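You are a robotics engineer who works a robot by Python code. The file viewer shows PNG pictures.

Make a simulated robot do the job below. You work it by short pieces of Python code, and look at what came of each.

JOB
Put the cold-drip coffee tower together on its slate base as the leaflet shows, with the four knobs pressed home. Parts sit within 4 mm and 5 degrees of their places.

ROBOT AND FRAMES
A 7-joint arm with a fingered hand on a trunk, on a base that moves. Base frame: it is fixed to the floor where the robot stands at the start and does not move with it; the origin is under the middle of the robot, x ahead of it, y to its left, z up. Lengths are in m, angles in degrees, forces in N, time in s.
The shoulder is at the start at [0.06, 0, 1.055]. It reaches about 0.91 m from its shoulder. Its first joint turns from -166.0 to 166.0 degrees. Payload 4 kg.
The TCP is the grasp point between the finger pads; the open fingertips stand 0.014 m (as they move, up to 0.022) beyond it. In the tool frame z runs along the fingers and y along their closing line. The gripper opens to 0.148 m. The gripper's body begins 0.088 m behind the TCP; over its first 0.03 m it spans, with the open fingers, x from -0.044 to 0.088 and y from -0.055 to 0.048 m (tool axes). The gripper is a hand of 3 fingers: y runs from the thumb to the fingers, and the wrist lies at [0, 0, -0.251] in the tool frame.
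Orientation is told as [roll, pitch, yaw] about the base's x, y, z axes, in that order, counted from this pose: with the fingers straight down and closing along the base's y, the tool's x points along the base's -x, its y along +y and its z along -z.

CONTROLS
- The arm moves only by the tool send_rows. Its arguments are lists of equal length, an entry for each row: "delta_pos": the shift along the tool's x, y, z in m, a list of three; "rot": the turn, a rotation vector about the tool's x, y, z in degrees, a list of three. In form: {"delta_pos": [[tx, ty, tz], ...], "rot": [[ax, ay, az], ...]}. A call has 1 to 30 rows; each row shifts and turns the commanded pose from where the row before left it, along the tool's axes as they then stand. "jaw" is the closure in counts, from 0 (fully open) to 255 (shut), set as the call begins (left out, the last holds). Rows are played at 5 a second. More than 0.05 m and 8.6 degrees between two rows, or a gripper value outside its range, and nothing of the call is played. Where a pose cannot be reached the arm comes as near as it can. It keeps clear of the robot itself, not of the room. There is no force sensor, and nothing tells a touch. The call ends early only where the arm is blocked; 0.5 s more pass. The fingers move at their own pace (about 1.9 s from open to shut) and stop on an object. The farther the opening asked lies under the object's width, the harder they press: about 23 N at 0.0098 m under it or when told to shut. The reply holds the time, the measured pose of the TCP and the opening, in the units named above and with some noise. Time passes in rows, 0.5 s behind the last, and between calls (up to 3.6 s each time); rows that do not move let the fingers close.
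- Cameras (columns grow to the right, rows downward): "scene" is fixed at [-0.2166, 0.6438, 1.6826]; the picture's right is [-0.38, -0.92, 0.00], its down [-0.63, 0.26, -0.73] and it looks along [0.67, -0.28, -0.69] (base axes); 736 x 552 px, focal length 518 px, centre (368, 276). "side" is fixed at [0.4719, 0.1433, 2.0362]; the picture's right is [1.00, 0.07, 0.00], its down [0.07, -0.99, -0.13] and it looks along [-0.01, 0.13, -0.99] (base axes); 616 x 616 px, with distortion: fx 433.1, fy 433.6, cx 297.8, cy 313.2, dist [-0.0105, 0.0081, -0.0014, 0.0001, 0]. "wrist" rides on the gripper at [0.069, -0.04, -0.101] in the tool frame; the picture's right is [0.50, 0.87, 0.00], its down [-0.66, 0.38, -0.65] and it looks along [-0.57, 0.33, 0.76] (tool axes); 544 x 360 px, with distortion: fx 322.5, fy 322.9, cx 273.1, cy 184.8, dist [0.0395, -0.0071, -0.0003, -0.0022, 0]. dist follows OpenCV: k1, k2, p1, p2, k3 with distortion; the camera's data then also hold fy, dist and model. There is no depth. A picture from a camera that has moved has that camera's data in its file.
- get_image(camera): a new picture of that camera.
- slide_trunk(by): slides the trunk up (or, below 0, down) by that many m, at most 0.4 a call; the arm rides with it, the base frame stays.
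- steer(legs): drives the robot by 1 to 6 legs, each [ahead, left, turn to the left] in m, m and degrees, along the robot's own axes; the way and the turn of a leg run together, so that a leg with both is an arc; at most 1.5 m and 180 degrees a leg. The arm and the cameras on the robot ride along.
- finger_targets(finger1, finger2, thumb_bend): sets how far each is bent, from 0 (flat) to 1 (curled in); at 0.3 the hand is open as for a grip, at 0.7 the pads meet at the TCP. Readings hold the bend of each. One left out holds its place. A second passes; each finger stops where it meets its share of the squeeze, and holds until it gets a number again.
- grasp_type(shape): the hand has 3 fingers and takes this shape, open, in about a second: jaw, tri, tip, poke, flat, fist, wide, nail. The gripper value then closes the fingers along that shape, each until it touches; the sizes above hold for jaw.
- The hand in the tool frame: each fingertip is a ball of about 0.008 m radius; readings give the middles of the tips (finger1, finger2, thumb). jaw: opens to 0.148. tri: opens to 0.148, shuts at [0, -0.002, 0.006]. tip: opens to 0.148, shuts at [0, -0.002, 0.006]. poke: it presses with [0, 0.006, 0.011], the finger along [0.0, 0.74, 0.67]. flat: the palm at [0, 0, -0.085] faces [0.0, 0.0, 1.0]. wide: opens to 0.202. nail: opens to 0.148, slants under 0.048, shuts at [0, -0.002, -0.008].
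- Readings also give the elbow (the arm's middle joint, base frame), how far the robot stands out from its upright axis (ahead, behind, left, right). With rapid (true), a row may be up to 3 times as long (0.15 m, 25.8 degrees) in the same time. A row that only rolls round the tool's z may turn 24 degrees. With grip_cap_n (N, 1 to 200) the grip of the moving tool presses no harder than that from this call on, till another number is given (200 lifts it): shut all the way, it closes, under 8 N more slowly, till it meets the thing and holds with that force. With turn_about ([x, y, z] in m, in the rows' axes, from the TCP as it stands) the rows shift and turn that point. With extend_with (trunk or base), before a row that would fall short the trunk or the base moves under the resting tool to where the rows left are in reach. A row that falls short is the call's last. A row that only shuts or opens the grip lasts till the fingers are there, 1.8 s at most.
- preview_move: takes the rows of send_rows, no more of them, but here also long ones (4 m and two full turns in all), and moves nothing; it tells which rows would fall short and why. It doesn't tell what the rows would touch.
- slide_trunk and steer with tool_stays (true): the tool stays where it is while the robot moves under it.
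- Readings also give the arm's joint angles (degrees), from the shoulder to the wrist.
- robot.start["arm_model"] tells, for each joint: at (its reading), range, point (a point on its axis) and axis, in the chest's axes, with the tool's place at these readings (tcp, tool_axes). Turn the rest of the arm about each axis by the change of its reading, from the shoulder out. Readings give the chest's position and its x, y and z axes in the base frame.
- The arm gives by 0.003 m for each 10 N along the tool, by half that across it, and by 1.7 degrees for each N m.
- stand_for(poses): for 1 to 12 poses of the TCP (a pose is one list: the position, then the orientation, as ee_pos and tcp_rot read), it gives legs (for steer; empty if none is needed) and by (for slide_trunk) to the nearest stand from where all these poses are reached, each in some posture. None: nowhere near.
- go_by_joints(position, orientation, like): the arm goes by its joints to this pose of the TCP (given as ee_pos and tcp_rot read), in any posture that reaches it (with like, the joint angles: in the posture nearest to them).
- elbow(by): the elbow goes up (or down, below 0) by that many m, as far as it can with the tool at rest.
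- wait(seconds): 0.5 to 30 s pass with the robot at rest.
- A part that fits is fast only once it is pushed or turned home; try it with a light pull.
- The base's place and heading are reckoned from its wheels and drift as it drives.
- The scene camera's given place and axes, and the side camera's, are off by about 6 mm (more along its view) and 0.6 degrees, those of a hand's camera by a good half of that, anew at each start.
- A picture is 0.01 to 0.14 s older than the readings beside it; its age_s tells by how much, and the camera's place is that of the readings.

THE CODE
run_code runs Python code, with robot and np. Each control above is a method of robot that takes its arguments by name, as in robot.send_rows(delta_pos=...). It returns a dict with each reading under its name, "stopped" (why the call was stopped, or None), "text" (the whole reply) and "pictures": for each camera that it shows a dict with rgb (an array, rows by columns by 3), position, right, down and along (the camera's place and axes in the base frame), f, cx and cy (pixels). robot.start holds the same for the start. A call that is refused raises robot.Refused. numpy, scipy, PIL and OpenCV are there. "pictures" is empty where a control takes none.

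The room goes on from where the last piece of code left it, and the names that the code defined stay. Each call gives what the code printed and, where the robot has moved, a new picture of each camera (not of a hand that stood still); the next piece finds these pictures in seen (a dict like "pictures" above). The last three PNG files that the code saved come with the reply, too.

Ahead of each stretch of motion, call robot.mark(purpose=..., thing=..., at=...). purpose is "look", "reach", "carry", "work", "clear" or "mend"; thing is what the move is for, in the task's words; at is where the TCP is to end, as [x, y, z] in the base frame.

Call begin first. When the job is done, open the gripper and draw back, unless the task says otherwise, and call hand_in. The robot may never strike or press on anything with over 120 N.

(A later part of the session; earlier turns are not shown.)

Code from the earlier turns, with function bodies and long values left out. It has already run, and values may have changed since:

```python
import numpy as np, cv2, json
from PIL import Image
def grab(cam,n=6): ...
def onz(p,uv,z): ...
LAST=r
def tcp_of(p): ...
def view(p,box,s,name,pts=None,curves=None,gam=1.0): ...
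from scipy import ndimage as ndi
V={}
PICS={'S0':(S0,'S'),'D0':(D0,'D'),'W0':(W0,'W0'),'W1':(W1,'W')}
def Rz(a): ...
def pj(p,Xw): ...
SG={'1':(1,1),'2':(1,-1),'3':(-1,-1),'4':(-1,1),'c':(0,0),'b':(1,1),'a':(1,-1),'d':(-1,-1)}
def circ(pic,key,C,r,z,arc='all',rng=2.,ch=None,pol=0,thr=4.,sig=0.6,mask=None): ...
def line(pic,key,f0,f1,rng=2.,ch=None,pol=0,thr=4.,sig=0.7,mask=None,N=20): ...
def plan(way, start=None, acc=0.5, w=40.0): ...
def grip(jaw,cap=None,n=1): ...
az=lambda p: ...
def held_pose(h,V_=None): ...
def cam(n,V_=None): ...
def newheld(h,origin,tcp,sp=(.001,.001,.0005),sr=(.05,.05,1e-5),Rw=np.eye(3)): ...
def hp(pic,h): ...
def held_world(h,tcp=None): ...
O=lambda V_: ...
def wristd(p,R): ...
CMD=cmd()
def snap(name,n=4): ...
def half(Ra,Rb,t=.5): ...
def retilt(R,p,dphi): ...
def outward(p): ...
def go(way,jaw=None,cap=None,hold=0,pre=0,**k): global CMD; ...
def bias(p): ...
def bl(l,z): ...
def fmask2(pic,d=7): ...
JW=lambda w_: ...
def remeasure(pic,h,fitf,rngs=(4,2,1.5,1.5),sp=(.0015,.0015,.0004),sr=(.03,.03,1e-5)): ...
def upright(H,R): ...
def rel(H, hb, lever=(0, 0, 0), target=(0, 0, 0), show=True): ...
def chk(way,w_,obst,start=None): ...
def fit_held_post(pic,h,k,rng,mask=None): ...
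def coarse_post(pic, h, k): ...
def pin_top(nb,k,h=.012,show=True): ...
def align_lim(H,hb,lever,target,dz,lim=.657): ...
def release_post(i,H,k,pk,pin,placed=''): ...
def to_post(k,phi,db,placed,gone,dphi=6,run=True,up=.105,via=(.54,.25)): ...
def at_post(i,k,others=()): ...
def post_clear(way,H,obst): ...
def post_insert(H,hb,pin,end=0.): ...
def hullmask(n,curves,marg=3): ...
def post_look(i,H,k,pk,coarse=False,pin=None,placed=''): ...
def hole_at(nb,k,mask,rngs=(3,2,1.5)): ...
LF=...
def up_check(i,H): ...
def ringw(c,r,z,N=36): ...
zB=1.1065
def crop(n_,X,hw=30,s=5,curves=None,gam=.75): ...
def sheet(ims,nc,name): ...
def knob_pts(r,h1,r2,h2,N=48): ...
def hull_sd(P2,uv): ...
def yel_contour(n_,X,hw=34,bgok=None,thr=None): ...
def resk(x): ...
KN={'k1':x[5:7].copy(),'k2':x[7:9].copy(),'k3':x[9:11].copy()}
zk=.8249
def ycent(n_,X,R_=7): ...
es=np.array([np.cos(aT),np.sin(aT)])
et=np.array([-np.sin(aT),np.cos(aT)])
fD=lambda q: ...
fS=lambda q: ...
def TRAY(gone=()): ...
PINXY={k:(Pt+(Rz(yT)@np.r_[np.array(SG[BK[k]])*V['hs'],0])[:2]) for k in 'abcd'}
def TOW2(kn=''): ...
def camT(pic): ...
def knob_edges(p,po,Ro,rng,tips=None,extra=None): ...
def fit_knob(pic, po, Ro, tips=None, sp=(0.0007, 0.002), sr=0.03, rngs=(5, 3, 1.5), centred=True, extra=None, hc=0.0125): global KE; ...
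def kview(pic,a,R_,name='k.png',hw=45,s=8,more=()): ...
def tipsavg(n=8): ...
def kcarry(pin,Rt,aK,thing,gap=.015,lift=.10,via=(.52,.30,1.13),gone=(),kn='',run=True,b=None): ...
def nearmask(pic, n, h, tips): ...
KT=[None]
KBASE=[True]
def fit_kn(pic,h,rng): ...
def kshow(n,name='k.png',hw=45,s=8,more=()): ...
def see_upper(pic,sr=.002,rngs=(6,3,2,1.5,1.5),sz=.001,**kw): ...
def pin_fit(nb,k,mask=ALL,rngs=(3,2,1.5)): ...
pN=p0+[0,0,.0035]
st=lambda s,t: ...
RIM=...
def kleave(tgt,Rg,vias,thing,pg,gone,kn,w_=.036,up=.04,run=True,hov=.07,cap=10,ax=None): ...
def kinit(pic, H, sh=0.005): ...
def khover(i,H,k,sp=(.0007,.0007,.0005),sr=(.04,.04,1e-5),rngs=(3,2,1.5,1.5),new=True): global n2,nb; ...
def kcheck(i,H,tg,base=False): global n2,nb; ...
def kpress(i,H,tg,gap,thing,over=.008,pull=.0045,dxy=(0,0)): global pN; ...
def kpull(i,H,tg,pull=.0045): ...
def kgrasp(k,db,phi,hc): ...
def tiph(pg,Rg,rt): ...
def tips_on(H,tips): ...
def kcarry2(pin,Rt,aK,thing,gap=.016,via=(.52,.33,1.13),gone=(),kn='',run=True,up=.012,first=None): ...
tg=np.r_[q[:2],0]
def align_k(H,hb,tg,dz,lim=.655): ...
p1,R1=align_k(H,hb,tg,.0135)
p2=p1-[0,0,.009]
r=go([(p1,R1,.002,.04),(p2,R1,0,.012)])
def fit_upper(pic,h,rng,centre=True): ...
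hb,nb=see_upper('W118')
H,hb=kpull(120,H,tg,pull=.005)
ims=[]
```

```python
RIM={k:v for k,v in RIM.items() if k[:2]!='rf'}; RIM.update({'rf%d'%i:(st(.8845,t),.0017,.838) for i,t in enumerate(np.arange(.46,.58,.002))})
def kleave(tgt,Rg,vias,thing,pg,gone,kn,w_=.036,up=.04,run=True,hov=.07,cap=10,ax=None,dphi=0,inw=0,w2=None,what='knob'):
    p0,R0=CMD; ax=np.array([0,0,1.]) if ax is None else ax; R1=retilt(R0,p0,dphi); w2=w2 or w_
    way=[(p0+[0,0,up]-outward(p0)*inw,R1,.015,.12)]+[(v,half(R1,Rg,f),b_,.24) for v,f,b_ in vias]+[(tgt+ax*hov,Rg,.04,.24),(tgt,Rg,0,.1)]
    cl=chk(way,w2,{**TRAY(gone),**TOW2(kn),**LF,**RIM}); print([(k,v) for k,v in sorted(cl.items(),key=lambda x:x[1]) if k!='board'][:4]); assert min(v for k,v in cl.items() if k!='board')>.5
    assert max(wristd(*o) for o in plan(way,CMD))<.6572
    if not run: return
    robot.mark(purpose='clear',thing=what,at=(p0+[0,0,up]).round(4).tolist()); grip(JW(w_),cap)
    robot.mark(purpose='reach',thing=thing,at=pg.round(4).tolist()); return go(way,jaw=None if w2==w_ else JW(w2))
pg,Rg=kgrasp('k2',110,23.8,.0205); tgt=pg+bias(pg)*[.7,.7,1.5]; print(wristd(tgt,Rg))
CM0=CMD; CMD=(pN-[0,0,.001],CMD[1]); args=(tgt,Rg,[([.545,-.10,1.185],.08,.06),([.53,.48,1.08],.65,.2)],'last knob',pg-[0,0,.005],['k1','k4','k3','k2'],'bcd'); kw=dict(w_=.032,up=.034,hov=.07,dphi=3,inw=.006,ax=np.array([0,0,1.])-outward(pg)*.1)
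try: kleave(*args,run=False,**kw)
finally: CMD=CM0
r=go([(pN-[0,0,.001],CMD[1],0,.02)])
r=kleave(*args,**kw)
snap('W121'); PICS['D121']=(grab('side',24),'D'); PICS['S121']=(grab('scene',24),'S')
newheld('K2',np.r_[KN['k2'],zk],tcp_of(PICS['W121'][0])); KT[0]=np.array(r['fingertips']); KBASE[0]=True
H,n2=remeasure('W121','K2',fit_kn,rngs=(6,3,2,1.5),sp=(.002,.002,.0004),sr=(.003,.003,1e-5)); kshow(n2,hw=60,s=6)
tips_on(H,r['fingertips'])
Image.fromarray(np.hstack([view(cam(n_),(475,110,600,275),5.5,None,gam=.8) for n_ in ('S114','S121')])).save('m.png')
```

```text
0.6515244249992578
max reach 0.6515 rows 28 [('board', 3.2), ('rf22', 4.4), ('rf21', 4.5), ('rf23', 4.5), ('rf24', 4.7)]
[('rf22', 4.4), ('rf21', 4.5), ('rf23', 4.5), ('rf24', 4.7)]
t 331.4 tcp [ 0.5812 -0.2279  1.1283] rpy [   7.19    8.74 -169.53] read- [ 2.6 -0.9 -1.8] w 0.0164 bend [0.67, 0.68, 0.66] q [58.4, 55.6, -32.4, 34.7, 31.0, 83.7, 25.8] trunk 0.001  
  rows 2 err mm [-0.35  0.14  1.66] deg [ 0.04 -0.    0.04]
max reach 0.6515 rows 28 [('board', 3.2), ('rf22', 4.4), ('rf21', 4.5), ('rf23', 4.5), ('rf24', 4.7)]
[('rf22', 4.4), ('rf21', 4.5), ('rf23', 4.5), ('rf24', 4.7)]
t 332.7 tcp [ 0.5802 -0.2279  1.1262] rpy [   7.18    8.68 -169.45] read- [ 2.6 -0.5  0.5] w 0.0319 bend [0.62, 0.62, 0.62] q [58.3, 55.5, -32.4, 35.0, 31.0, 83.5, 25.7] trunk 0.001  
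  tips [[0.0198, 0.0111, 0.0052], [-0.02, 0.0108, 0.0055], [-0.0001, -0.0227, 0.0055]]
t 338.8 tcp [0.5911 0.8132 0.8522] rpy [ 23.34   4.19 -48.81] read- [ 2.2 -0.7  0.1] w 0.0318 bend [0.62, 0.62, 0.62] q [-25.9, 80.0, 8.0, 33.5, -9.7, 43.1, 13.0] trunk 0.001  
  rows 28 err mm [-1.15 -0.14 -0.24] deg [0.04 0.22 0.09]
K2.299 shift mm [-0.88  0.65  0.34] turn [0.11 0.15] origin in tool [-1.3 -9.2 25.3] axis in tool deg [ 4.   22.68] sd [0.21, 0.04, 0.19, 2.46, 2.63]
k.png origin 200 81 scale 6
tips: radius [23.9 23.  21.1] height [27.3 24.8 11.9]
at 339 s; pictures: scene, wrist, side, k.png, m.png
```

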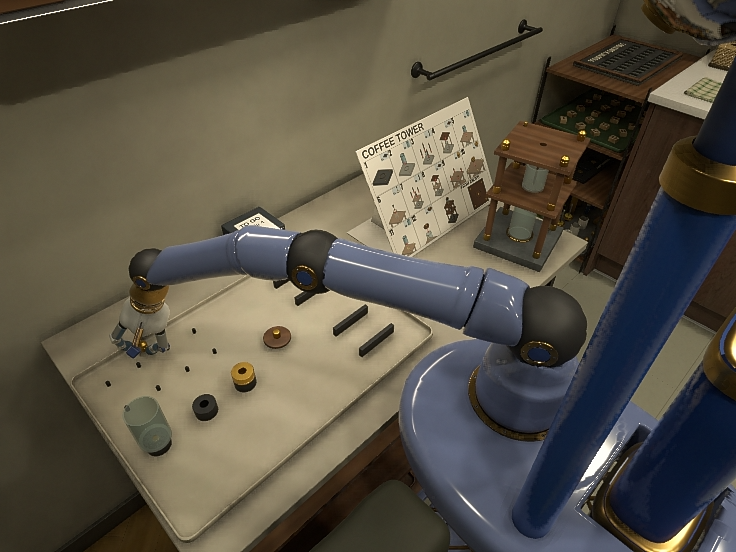

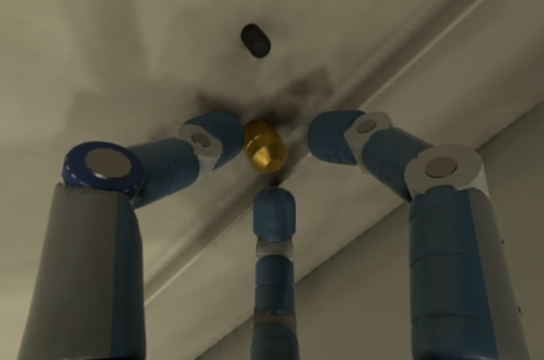

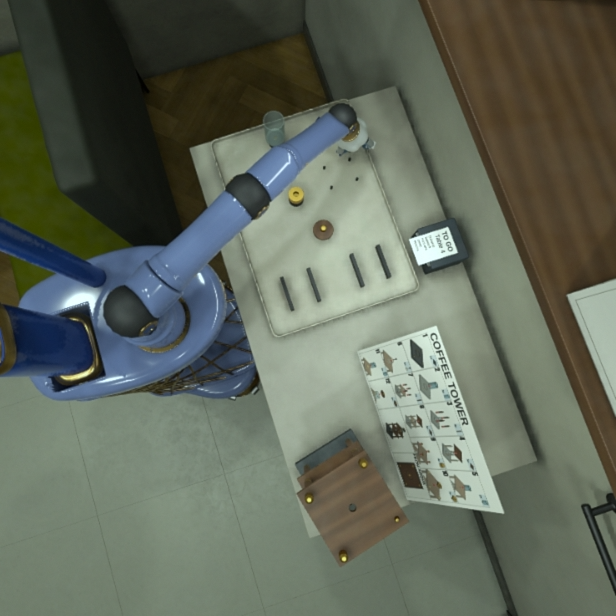

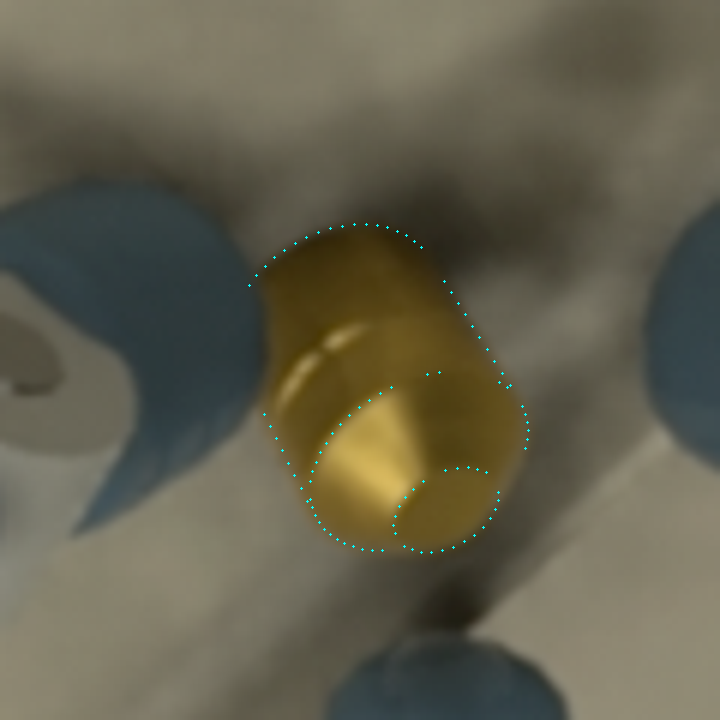

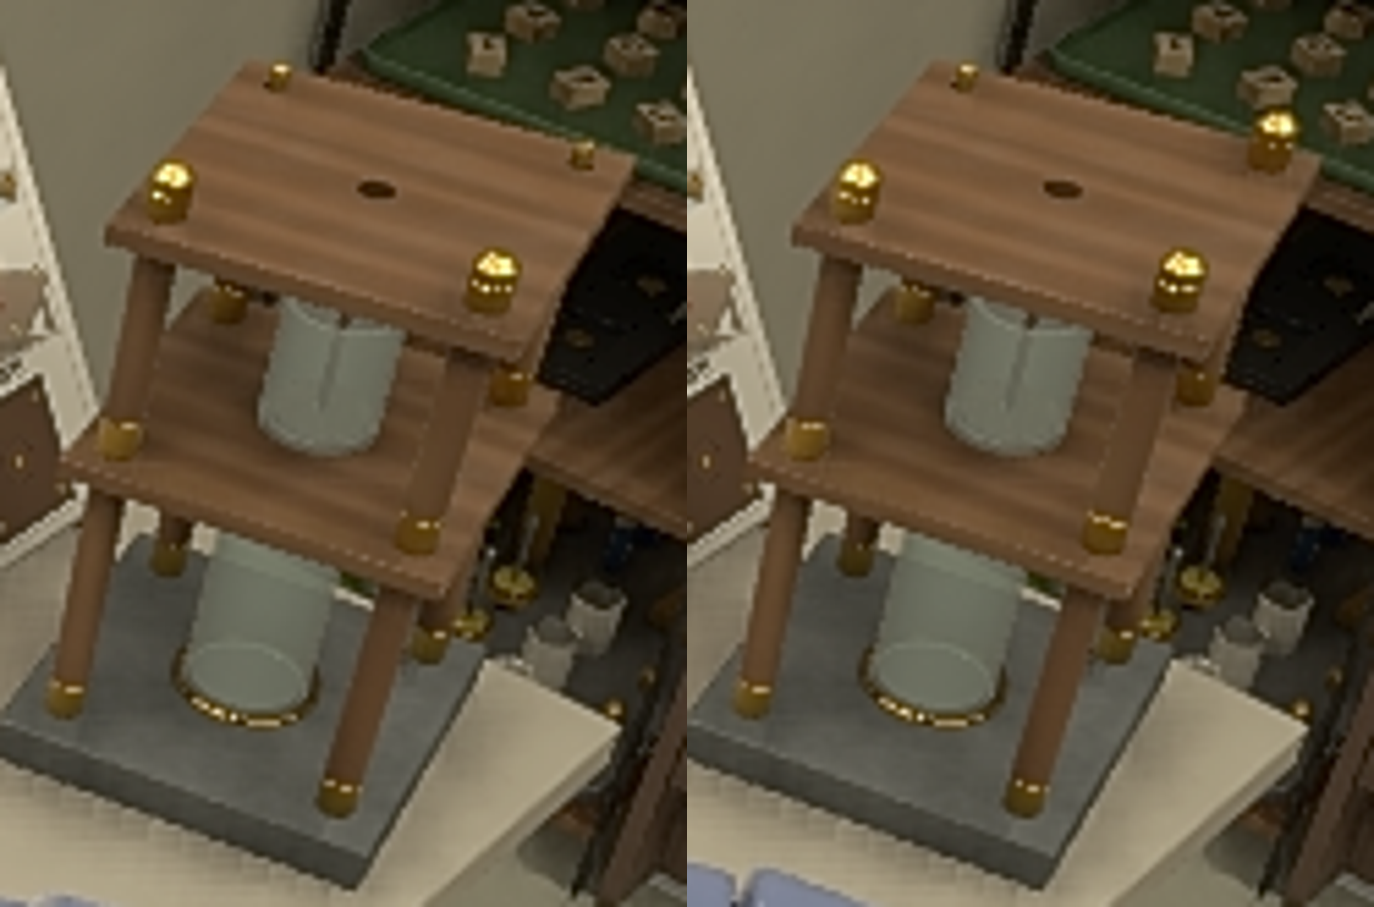

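```python
p0,R0=CMD; a_=np.radians(275)
r=go([(p0+np.array([np.cos(a_),np.sin(a_),0])*.0009-[0,0,.006],R0,0,.02)],jaw=JW(.0215),cap=4)
snap('W122',4); KT[0]=np.array(r['fingertips']); newheld('K2',np.r_[KN['k2']+[-.0008,.0006],zk],tcp_of(PICS['W122'][0])); KBASE[0]=False
H,n2=remeasure('W122','K2',fit_kn,rngs=(4,3,2,1.5),sp=(.001,.001,.0004),sr=(.01,.01,1e-5)); kshow(n2,'k0.png',hw=60,s=6); tips_on(H,r['fingertips'])
```

```text
t 339.7 tcp [0.5924 0.8129 0.8456] rpy [ 23.29   4.18 -48.86] read- [1.2 0.2 1.1] w 0.0212 bend [0.65, 0.65, 0.64] q [-25.9, 80.7, 7.9, 33.1, -9.7, 42.8, 12.9] trunk 0.001  
  rows 2 err mm [ 0.03  0.42 -0.8 ] deg [0.   0.25 0.04]
K2.300 shift mm [ 0.83  0.86 -0.33] turn [0.16 0.69] origin in tool [ 0.3 -6.5 20.1] axis in tool deg [ 3.6  22.99] sd [0.33, 0.04, 0.25, 5.16, 7.51]
k0.png origin 206 87 scale 6
tips: radius [15.5 18.  16.2] height [21.2 19.7  8.2]
at 340 s; pictures: scene, wrist, side, k0.png
```

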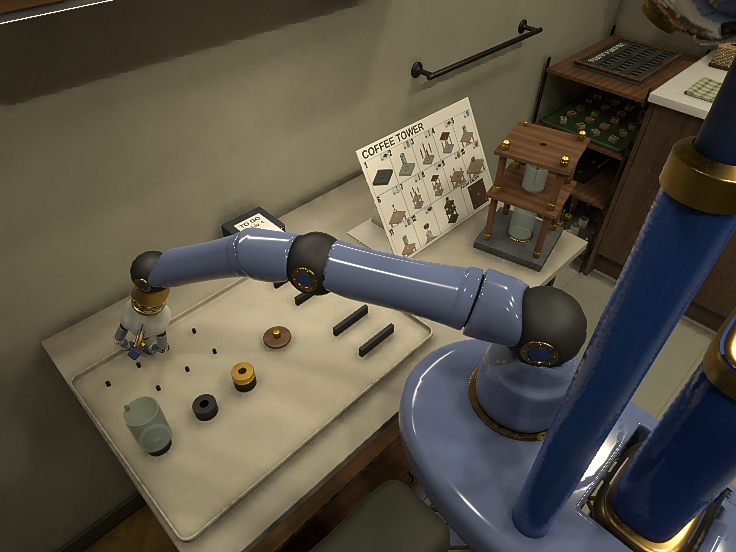

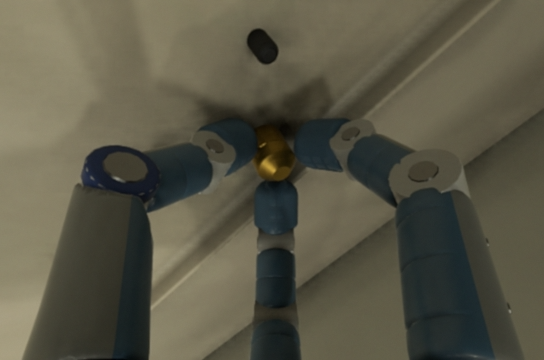

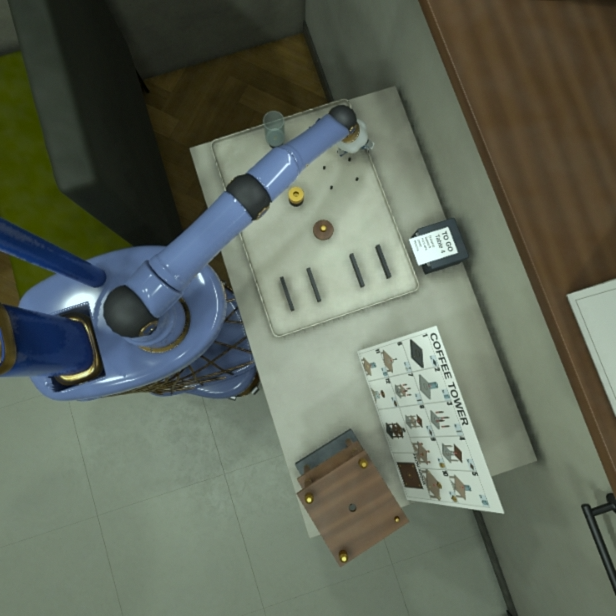

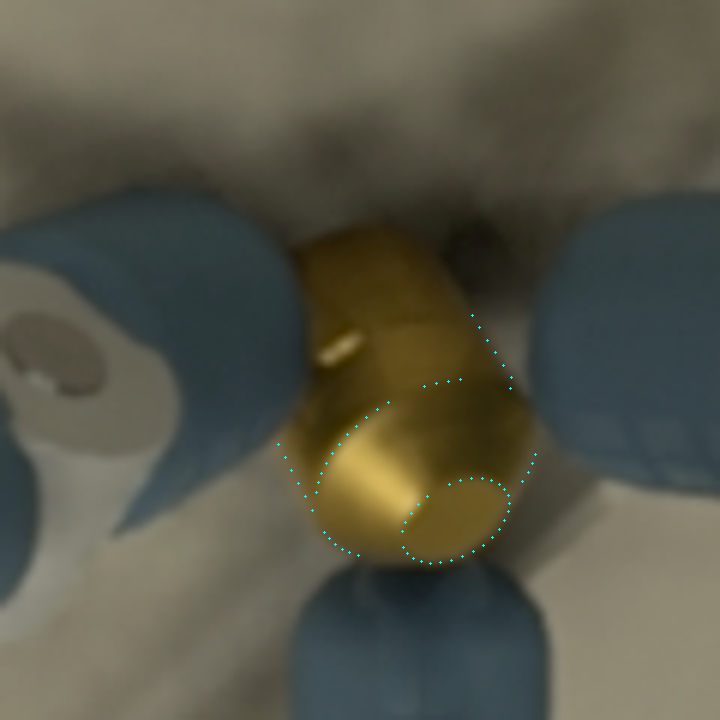

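```python
p0,R0=CMD; print(LAST['fingertips'])
r=go([(p0-[0,0,.0028],R0,0,.02)]); print(r['fingertips'])
r=grip(255,5)
snap('W123',6); KT[0]=np.array(r['fingertips']); po,Ro=held_pose(H); newheld('K2',np.r_[KN['k2']+[0,.001],zk],tcp_of(PICS['W123'][0]))
H=kinit('W123','K2'); H,n2=remeasure('W123',H,fit_kn,rngs=(4,3,2,1.5),sp=(.001,.001,.0004),sr=(.08,.08,1e-5)); kshow(n2,hw=60,s=6); tips_on(H,r['fingertips'])
pw,Rw=held_world(H,tcp_of(PICS['W123'][0])); print(pw,np.degrees(np.arcsin(Rw[:2,2])))
```

```text
[[0.0146, 0.0093, 0.0049], [-0.0148, 0.0086, 0.0042], [0.0002, -0.018, 0.0061]]
t 340.4 tcp [0.5924 0.8126 0.8443] rpy [ 23.32   4.1  -48.77] read- [0.7 0.  0.9] w 0.0211 bend [0.64, 0.64, 0.64] q [-26.0, 81.1, 7.9, 32.6, -9.7, 43.0, 12.9] trunk 0.001  
  rows 1 err mm [0.04 0.13 0.74] deg [-0.04  0.17  0.13]
[[0.0159, 0.0093, 0.0059], [-0.0167, 0.0088, 0.0064], [0.0003, -0.0174, 0.0049]]
t 341.4 tcp [0.5928 0.8118 0.8438] rpy [ 23.38   4.08 -48.77] read- [0.2 1.  0.3] w 0.0151 bend [0.66, 0.66, 0.66] q [-26.0, 81.1, 7.9, 32.8, -9.7, 42.8, 12.9] trunk 0.001  
  tips [[0.0141, 0.008, 0.0059], [-0.0129, 0.0064, 0.0069], [0.0001, -0.0139, 0.0048]]
coarse [1.868  0.0002 0.0002]
K2.302 shift mm [ 1.22 -0.11 -0.31] turn [-0.77  1.86] origin in tool [ 0.5 -5.2 18.7] axis in tool deg [ 3.43 24.43] sd [0.41, 0.06, 0.29, 6.69, 10.26]
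k.png origin 209 90 scale 6
tips: radius [14.1 15.3 13.9] height [17.9 14.7  8.8]
[0.5936 0.815  0.8247] [1.8608 0.7657]
at 341 s; pictures: scene, wrist, side, k.png
```

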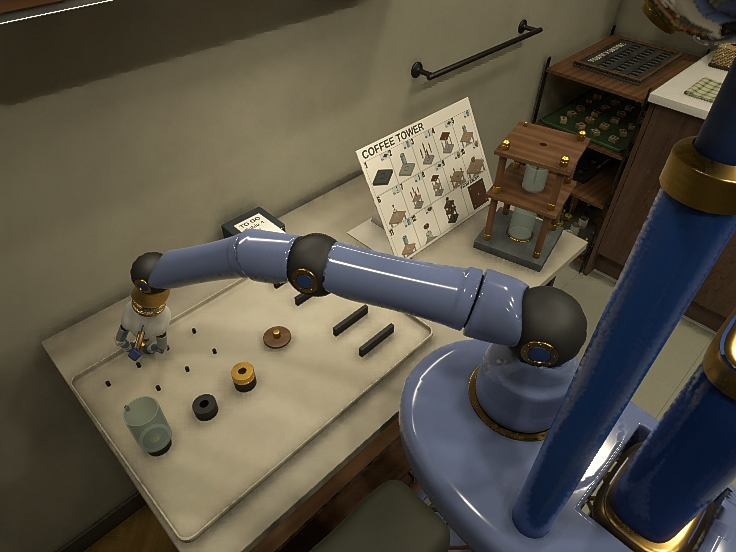

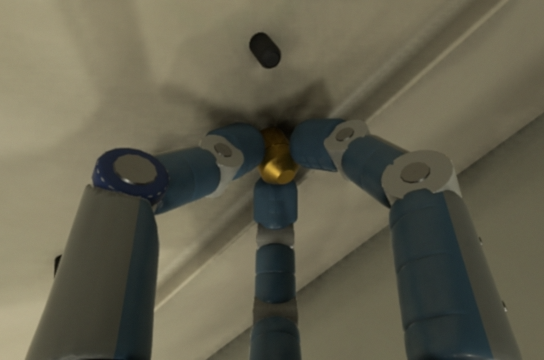

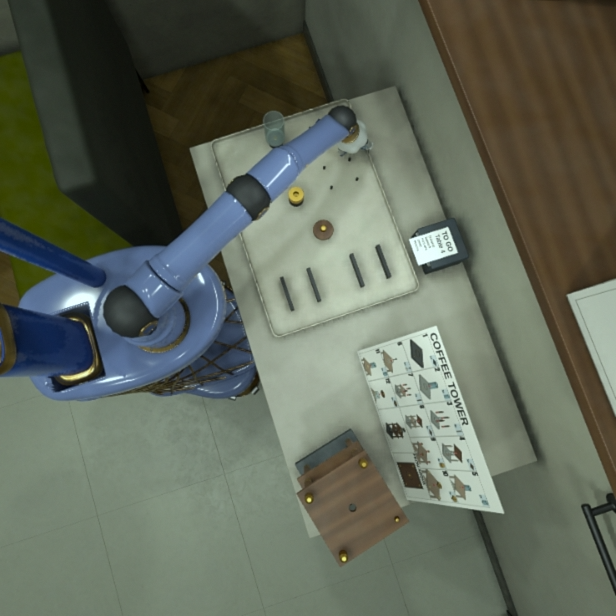

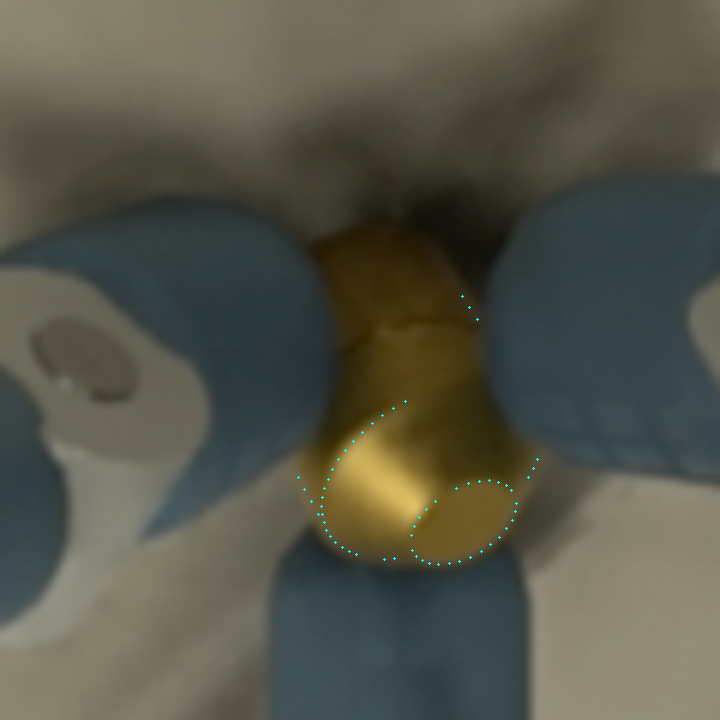

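```python
p0,R0=CMD; robot.mark(purpose='carry',thing='last knob',at=[*PINXY['a'].round(4).tolist(),1.125])
r=go([(p0+[0,0,.05]-outward(p0)*.01,R0,0,.12)])
snap('W124',6); KT[0]=np.array(r['fingertips']); KBASE[0]=True; H0=H
H=kinit('W124',H,.004); H,n2=remeasure('W124',H,fit_kn,rngs=(5,4,3,2,1.5),sp=(.001,.001,.0006),sr=(.1,.1,1e-5)); kshow(n2,hw=60,s=6); tips_on(H,r['fingertips'])
pw,Rw=held_world(H,tcp_of(PICS['W124'][0])); print(pw,np.degrees(np.arcsin(Rw[:2,2])))
```

```text
t 342.6 tcp [0.586  0.8033 0.8922] rpy [ 23.36   4.1  -48.81] read- [1.3 1.7 1.5] w 0.0151 bend [0.66, 0.66, 0.66] q [-25.3, 71.3, 7.7, 44.1, -9.6, 41.3, 13.8] trunk 0.001  
  rows 4 err mm [ 0.07 -1.53 -1.42] deg [-0.01  0.14  0.08]
coarse [ 1.9004  0.0004 -0.0008]
K2.304 shift mm [ 1.62  0.23 -0.39] turn [ 3.27 -2.23] origin in tool [ 0.2 -4.  19.9] axis in tool deg [ 2.45 20.93] sd [0.27, 0.04, 0.22, 4.02, 5.22]
k.png origin 210 90 scale 6
tips: radius [14.5 14.7 14.7] height [17.  15.3 10.4]
[0.5881 0.8073 0.8724] [-0.3468 -2.5027]
at 343 s; pictures: scene, wrist, side, k.png
```

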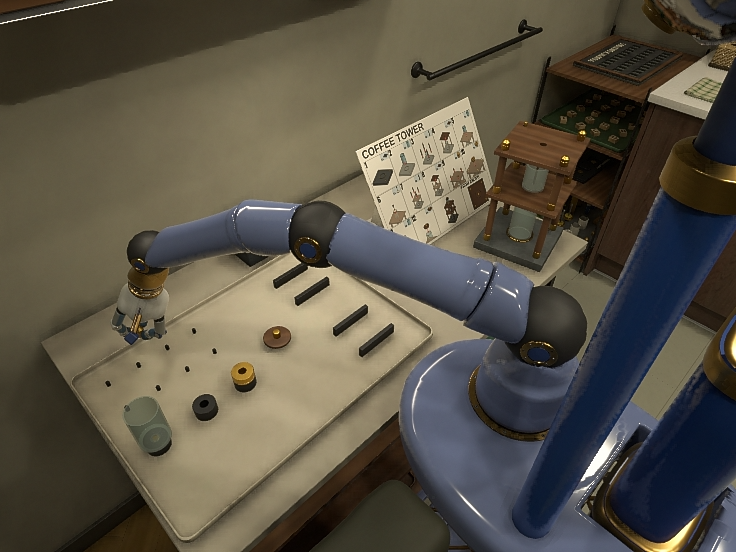

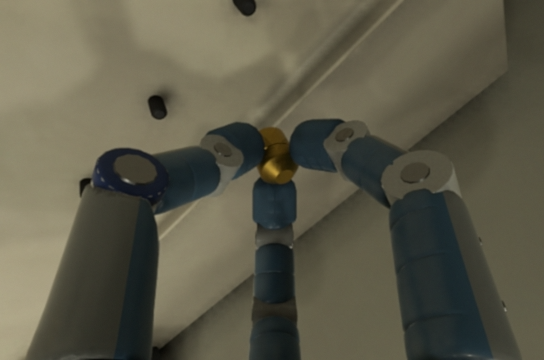

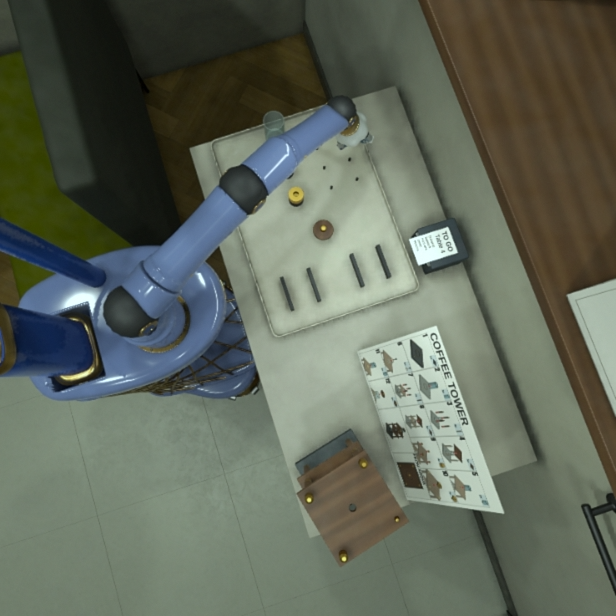

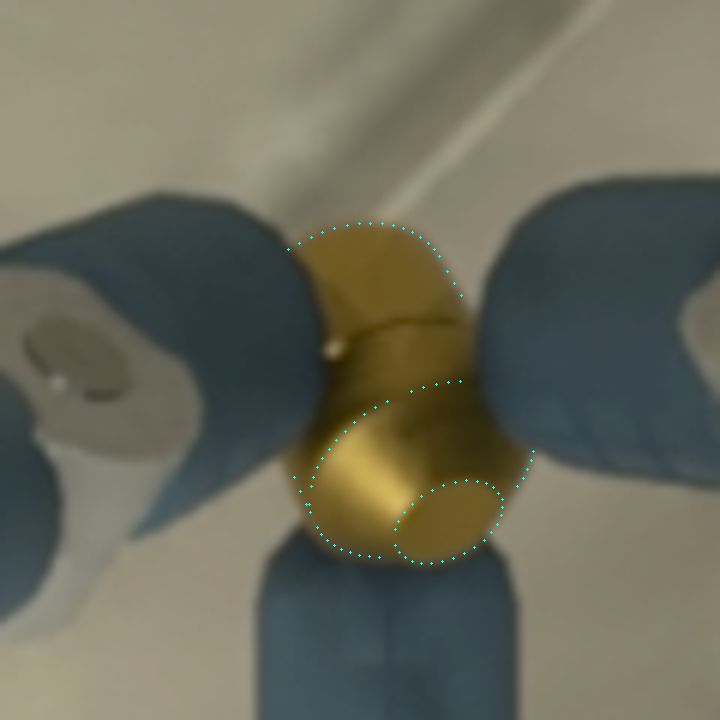

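```python
pa_=np.r_[PINXY['a'],zB]; Rt=upright(H,Rz(az(pa_)-az(CMD[0]))@CMD[1]); Rt=retilt(Rt,pa_,-1.8); print(np.degrees(np.arccos(-Rt[2,2])),np.degrees(np.arctan2(Rt[1,2],Rt[0,2])),az(pa_))
aK=held_pose(H)[0]
def kcarry2(pin,Rt,aK,thing,gap=.016,via=(.52,.33,1.13),gone=(),kn='',run=True,up=.012,first=None):
    p0,R0=CMD; tg=np.r_[PINXY[pin],zB]; ph_=tg+[0,0,.009+gap]-Rt@aK; ph_=ph_+bias(ph_); d=np.array(via)-ph_; d[2]=0; d/=np.linalg.norm(d); d=(d-outward(ph_)*.6); d/=np.linalg.norm(d)
    way=[(p0+[0,0,.05]-outward(p0)*.03,R0,.04,.18),(via,half(R0,Rt,.5),.2,.24),(ph_+d*.08+[0,0,.036],half(R0,Rt,.96),.06,.22),(ph_+[0,0,up],Rt,up,.16),(ph_,Rt,0,.08)]
    cl=chk(way,.018,{**TRAY(gone),**TOW2(kn),**LF}); assert min(cl.values())>8
    out=plan(way,CMD); kb=np.array([p+R@aK for p,R in out]); print('knob base',kb[-9:].round(3).tolist()); assert max(wristd(*o) for o in out)<.6572
    if not run: return
    robot.mark(purpose='carry',thing=thing,at=(tg-Rt@aK).round(4).tolist()); return go(way)
r=kcarry2('a',Rt,aK,'last knob',gone=['k1','k4','k3','k2'],kn='bcd',via=(.60,.33,1.15))
H,hb,tg=khover(125,H,'a',sr=(.06,.06,1e-5),rngs=(4,3,2,1.5)); tips_on(H,r['fingertips'])
```

```text
19.784199077129596 -37.24523721860056 -33.95107065314856
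max reach 0.6554 rows 26 [('pina', 19.9), ('board', 26.7), ('pinb', 38.2), ('tpL3', 41.2), ('tpL2', 49.0)]
knob base [[0.633, 0.1, 1.152], [0.639, 0.057, 1.156], [0.645, 0.013, 1.16], [0.65, -0.03, 1.164], [0.658, -0.07, 1.164], [0.669, -0.104, 1.16], [0.682, -0.132, 1.152], [0.692, -0.15, 1.142], [0.693, -0.152, 1.132]]
t 348.3 tcp [ 0.6911 -0.1505  1.1517] rpy [  19.43    2.19 -133.25] read- [ 1.1 -0.9  1.8] w 0.0152 bend [0.66, 0.66, 0.66] q [49.9, 55.1, -20.7, 30.0, 17.3, 76.9, 5.4] trunk 0.001  
  rows 26 err mm [ 0.77  0.73 -0.87] deg [0.19 0.15 0.01]
coarse [ 1.6996 -0.0002  0.0006]
K2.306 shift mm [ 0.27 -0.13 -0.07] turn [1.83 1.29] origin in tool [ 0.3 -3.3 20. ] axis in tool deg [ 0.22 20.74] sd [0.26, 0.05, 0.23, 4.9, 6.03]
TB.307 world [ 0.5998 -0.1346  1.1055] rot [ 0.06 -0.14  0.86] sd [0.07, 0.1, 0.12, 1.12, 1.45, 1.52]
pin a offset mm [-0.08 -0.91] [0.12, 0.12]
>> held - target mm [ 3.02 -2.62 26.11] lean deg [-0.2  -2.47]
o.png origin 0 0 scale 2
pin crop origin 225 90
tips: radius [13.4 13.9 15.4] height [17.8 15.6 10.3]
at 348 s; pictures: scene, wrist, side, o.png, k.png
```

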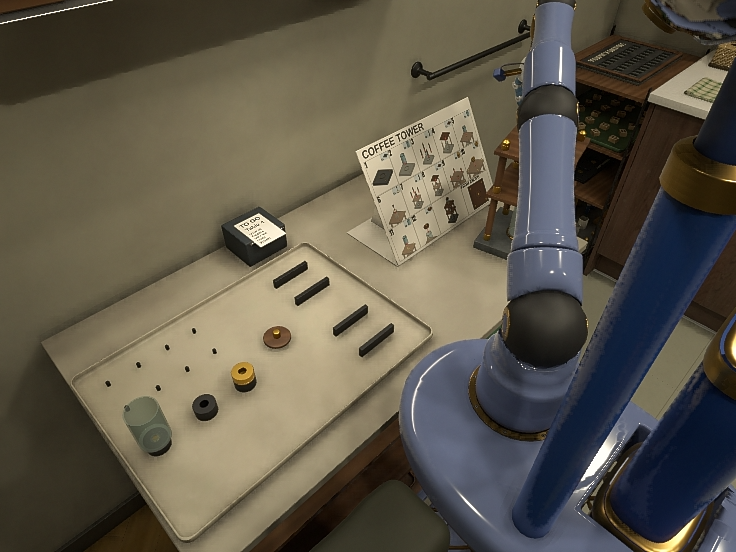

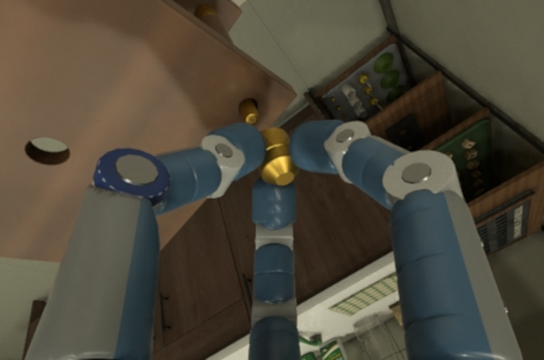

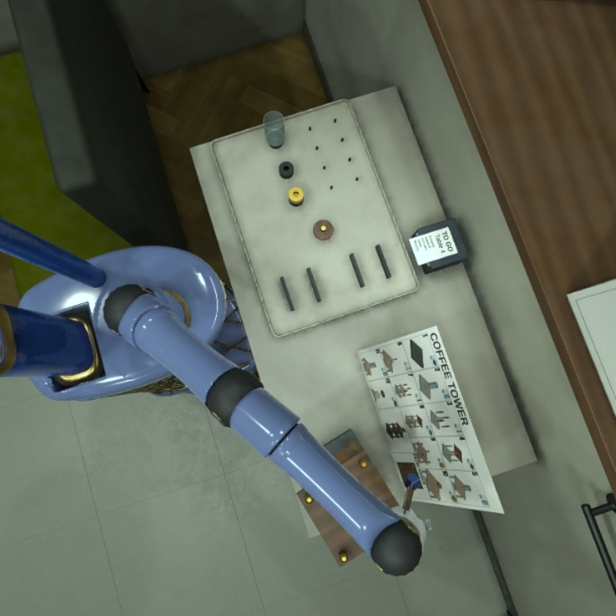

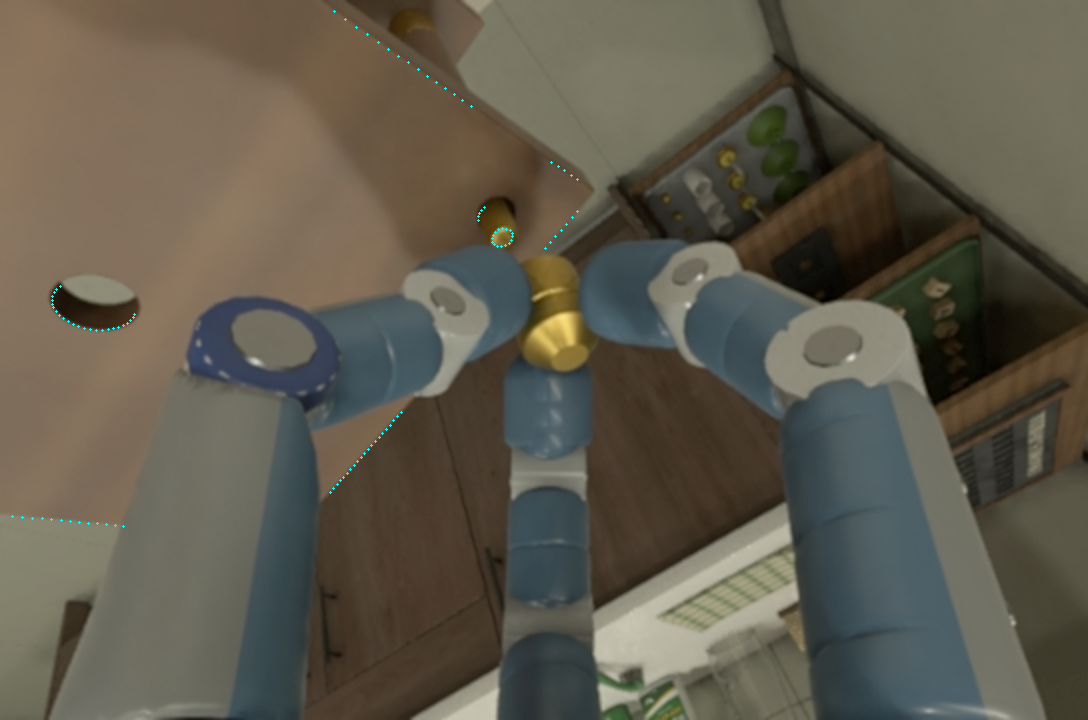

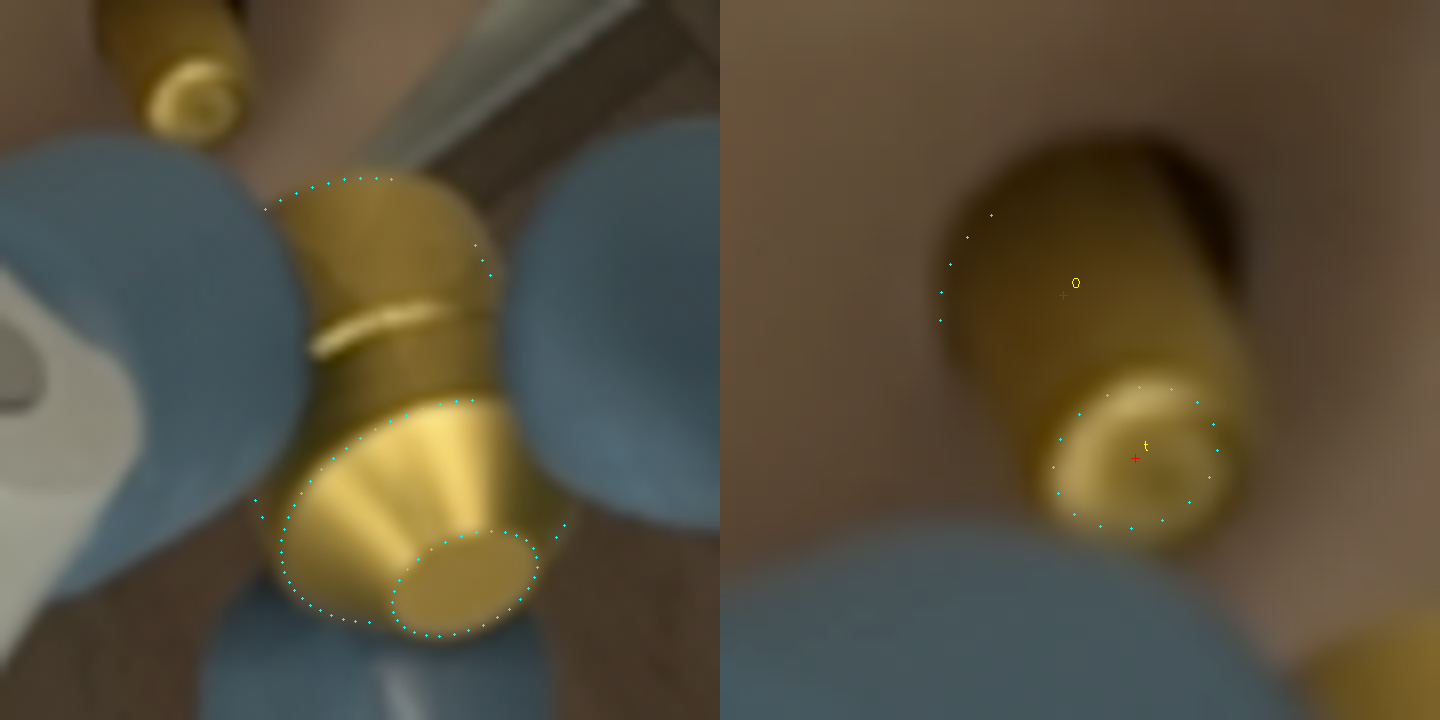

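```python
q=onz(cam(nb),np.array([1147-720,465])/16-.5+[225,90],V['pth']+.0003); tg=np.r_[q[:2],0]; d=rel(H,hb,(0,0,0),tg)
p1,R1=align_k(H,hb,tg,.014); p2=p1-[0,0,.0095]
r=go([(p1,R1,.002,.04),(p2,R1,0,.012)])
H,hb=kcheck(126,H,tg); tips_on(H,r['fingertips'])
```

```text
>> held - target mm [ 2.76 -2.46 26.11] lean deg [-0.2  -2.47]
left lean 0.0 tilt 21.2
t 349.7 tcp [ 0.6856 -0.1482  1.1293] rpy [  21.11    0.43 -133.21] read- [3.6 0.2 0.6] w 0.0151 bend [0.66, 0.66, 0.66] q [46.0, 50.2, -21.9, 44.4, 15.5, 66.4, 4.3] trunk 0.001  
  rows 6 err mm [-2.11 -0.31 -1.59] deg [ 0.23 -0.06  0.01]
K2.309 shift mm [-0.25  0.41  0.06] turn [-0.48  0.35] origin in tool [ 0.7 -3.3 19.9] axis in tool deg [ 0.35 21.28] sd [0.37, 0.04, 0.26, 4.43, 7.63]
TB.310 world [ 0.5973 -0.1361  1.1051] rot [0.14 0.18 0.51] sd [0.07, 0.09, 0.12, 1.27, 1.08, 1.74]
>> held - target mm [0.09 1.28 4.8 ] lean deg [ 0.52 -0.3 ]
tips: radius [14.2 14.4 15.5] height [17.9 17.  10.1]
at 350 s; pictures: scene, wrist, side, k.png
```

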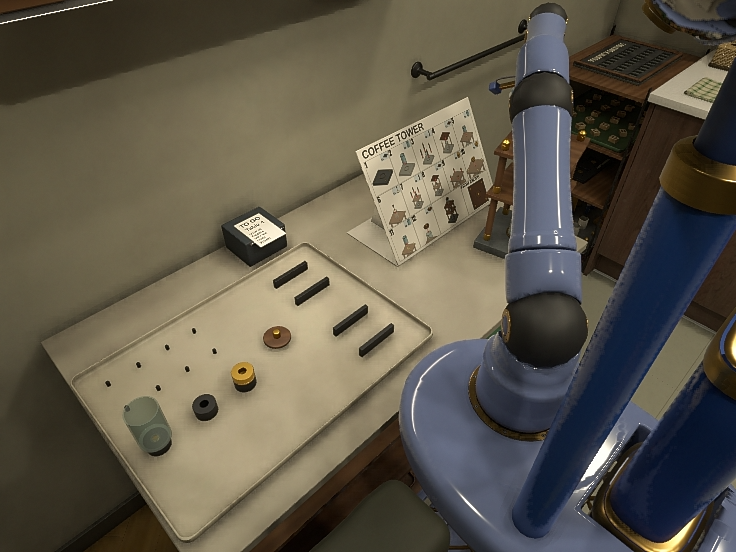

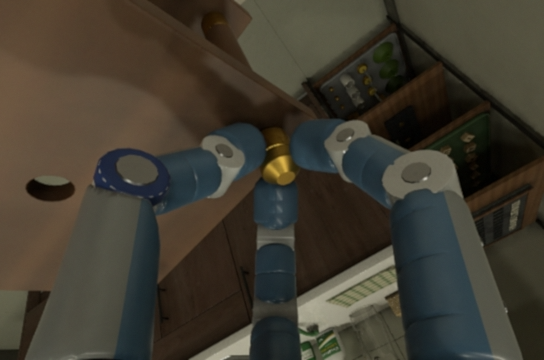

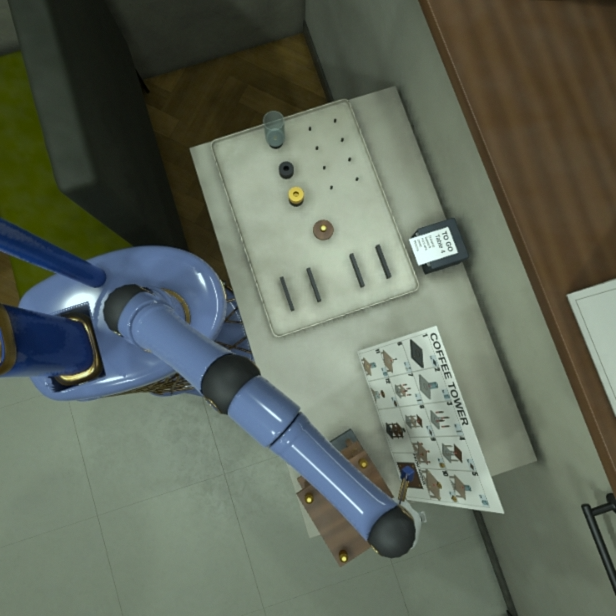

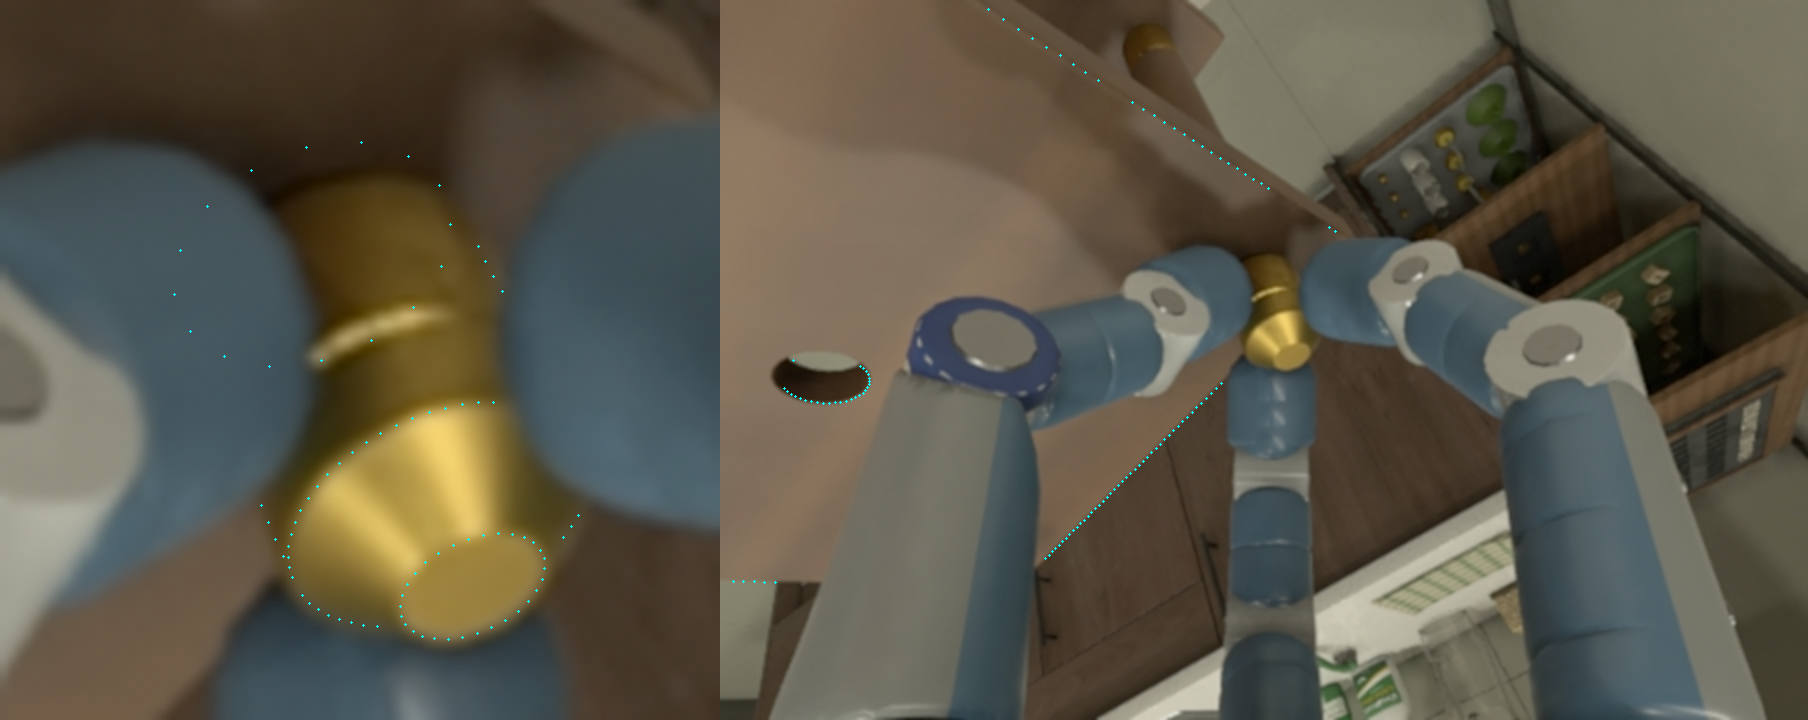

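```python
p0,R0=CMD; pN=p0+[.001,0,-.0048]; robot.mark(purpose='work',thing='last knob',at=pN.round(4).tolist())
r=go([(pN,R0,.001,.014),(pN-[0,0,.0068]+outward(pN)*.002,R0,0,.014)],jaw=255,cap=22); print(r['fingertips'])
H,hb=kcheck(127,H,tg); tips_on(H,r['fingertips']); Image.open('k.png').save('k0.png')
assert abs(rel(H,hb,(0,0,0),tg,False)[2])<.0015
H,hb=kpull(128,H,tg,pull=.0055)
```

```text
t 351.0 tcp [ 0.6885 -0.1491  1.1241] rpy [  21.43    0.54 -133.17] read- [3.2 0.6 0.4] w 0.0143 bend [0.67, 0.67, 0.67] q [46.0, 50.9, -21.8, 44.5, 15.6, 65.5, 4.3] trunk 0.001  
  rows 5 err mm [-1.88 -0.08  4.77] deg [ 0.09 -0.37  0.04]
[[0.0126, 0.008, 0.0044], [-0.0123, 0.0079, 0.0062], [-0.0009, -0.0111, 0.0037]]
K2.311 shift mm [0.94 0.55 1.33] turn [-0.58  0.19] origin in tool [ 0.5 -1.9 19. ] axis in tool deg [ 0.67 21.77] sd [0.42, 0.07, 0.28, 7.87, 8.53]
TB.312 world [ 0.5993 -0.1352  1.1062] rot [-0.07 -0.18  0.41] sd [0.05, 0.09, 0.1, 1.15, 1.07, 1.76]
>> held - target mm [ 1.62 -1.29 -0.81] lean deg [ 1.11 -0.43]
tips: radius [12.5 13.6 14.4] height [17.4 15.4 10.7]
t 352.1 tcp [ 0.6897 -0.1492  1.1298] rpy [  21.13    0.42 -133.13] read- [ 1.   0.1 -0.1] w 0.0135 bend [0.66, 0.67, 0.66] q [46.2, 50.8, -21.8, 43.4, 15.5, 67.0, 4.5] trunk 0.001  
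  rows 3 err mm [ 1.04 -1.23 -1.76] deg [ 0.21 -0.07  0.09]
K2.313 shift mm [-0.82 -0.3  -1.3 ] turn [1.59 0.11] origin in tool [ 1.1 -3.  20. ] axis in tool deg [-0.6  20.87] sd [0.39, 0.04, 0.27, 4.82, 7.85]
TB.314 world [ 0.6005 -0.1364  1.1079] rot [-0.14 -0.58  0.23] sd [0.07, 0.1, 0.11, 1.28, 1.11, 1.87]
>> held - target mm [1.58 1.13 1.24] lean deg [-0.46 -0.7 ]
TB.315 world [ 0.6001 -0.1353  1.1083] rot [-0.27 -1.42  0.64] sd [0.05, 0.1, 0.12, 1.43, 1.37, 1.81]
>> held - target mm [ 1.88 -0.65 -0.49] lean deg [-0.46 -0.7 ]
at 352 s; pictures: scene, wrist, side, k0.png, k.png, m.png
```

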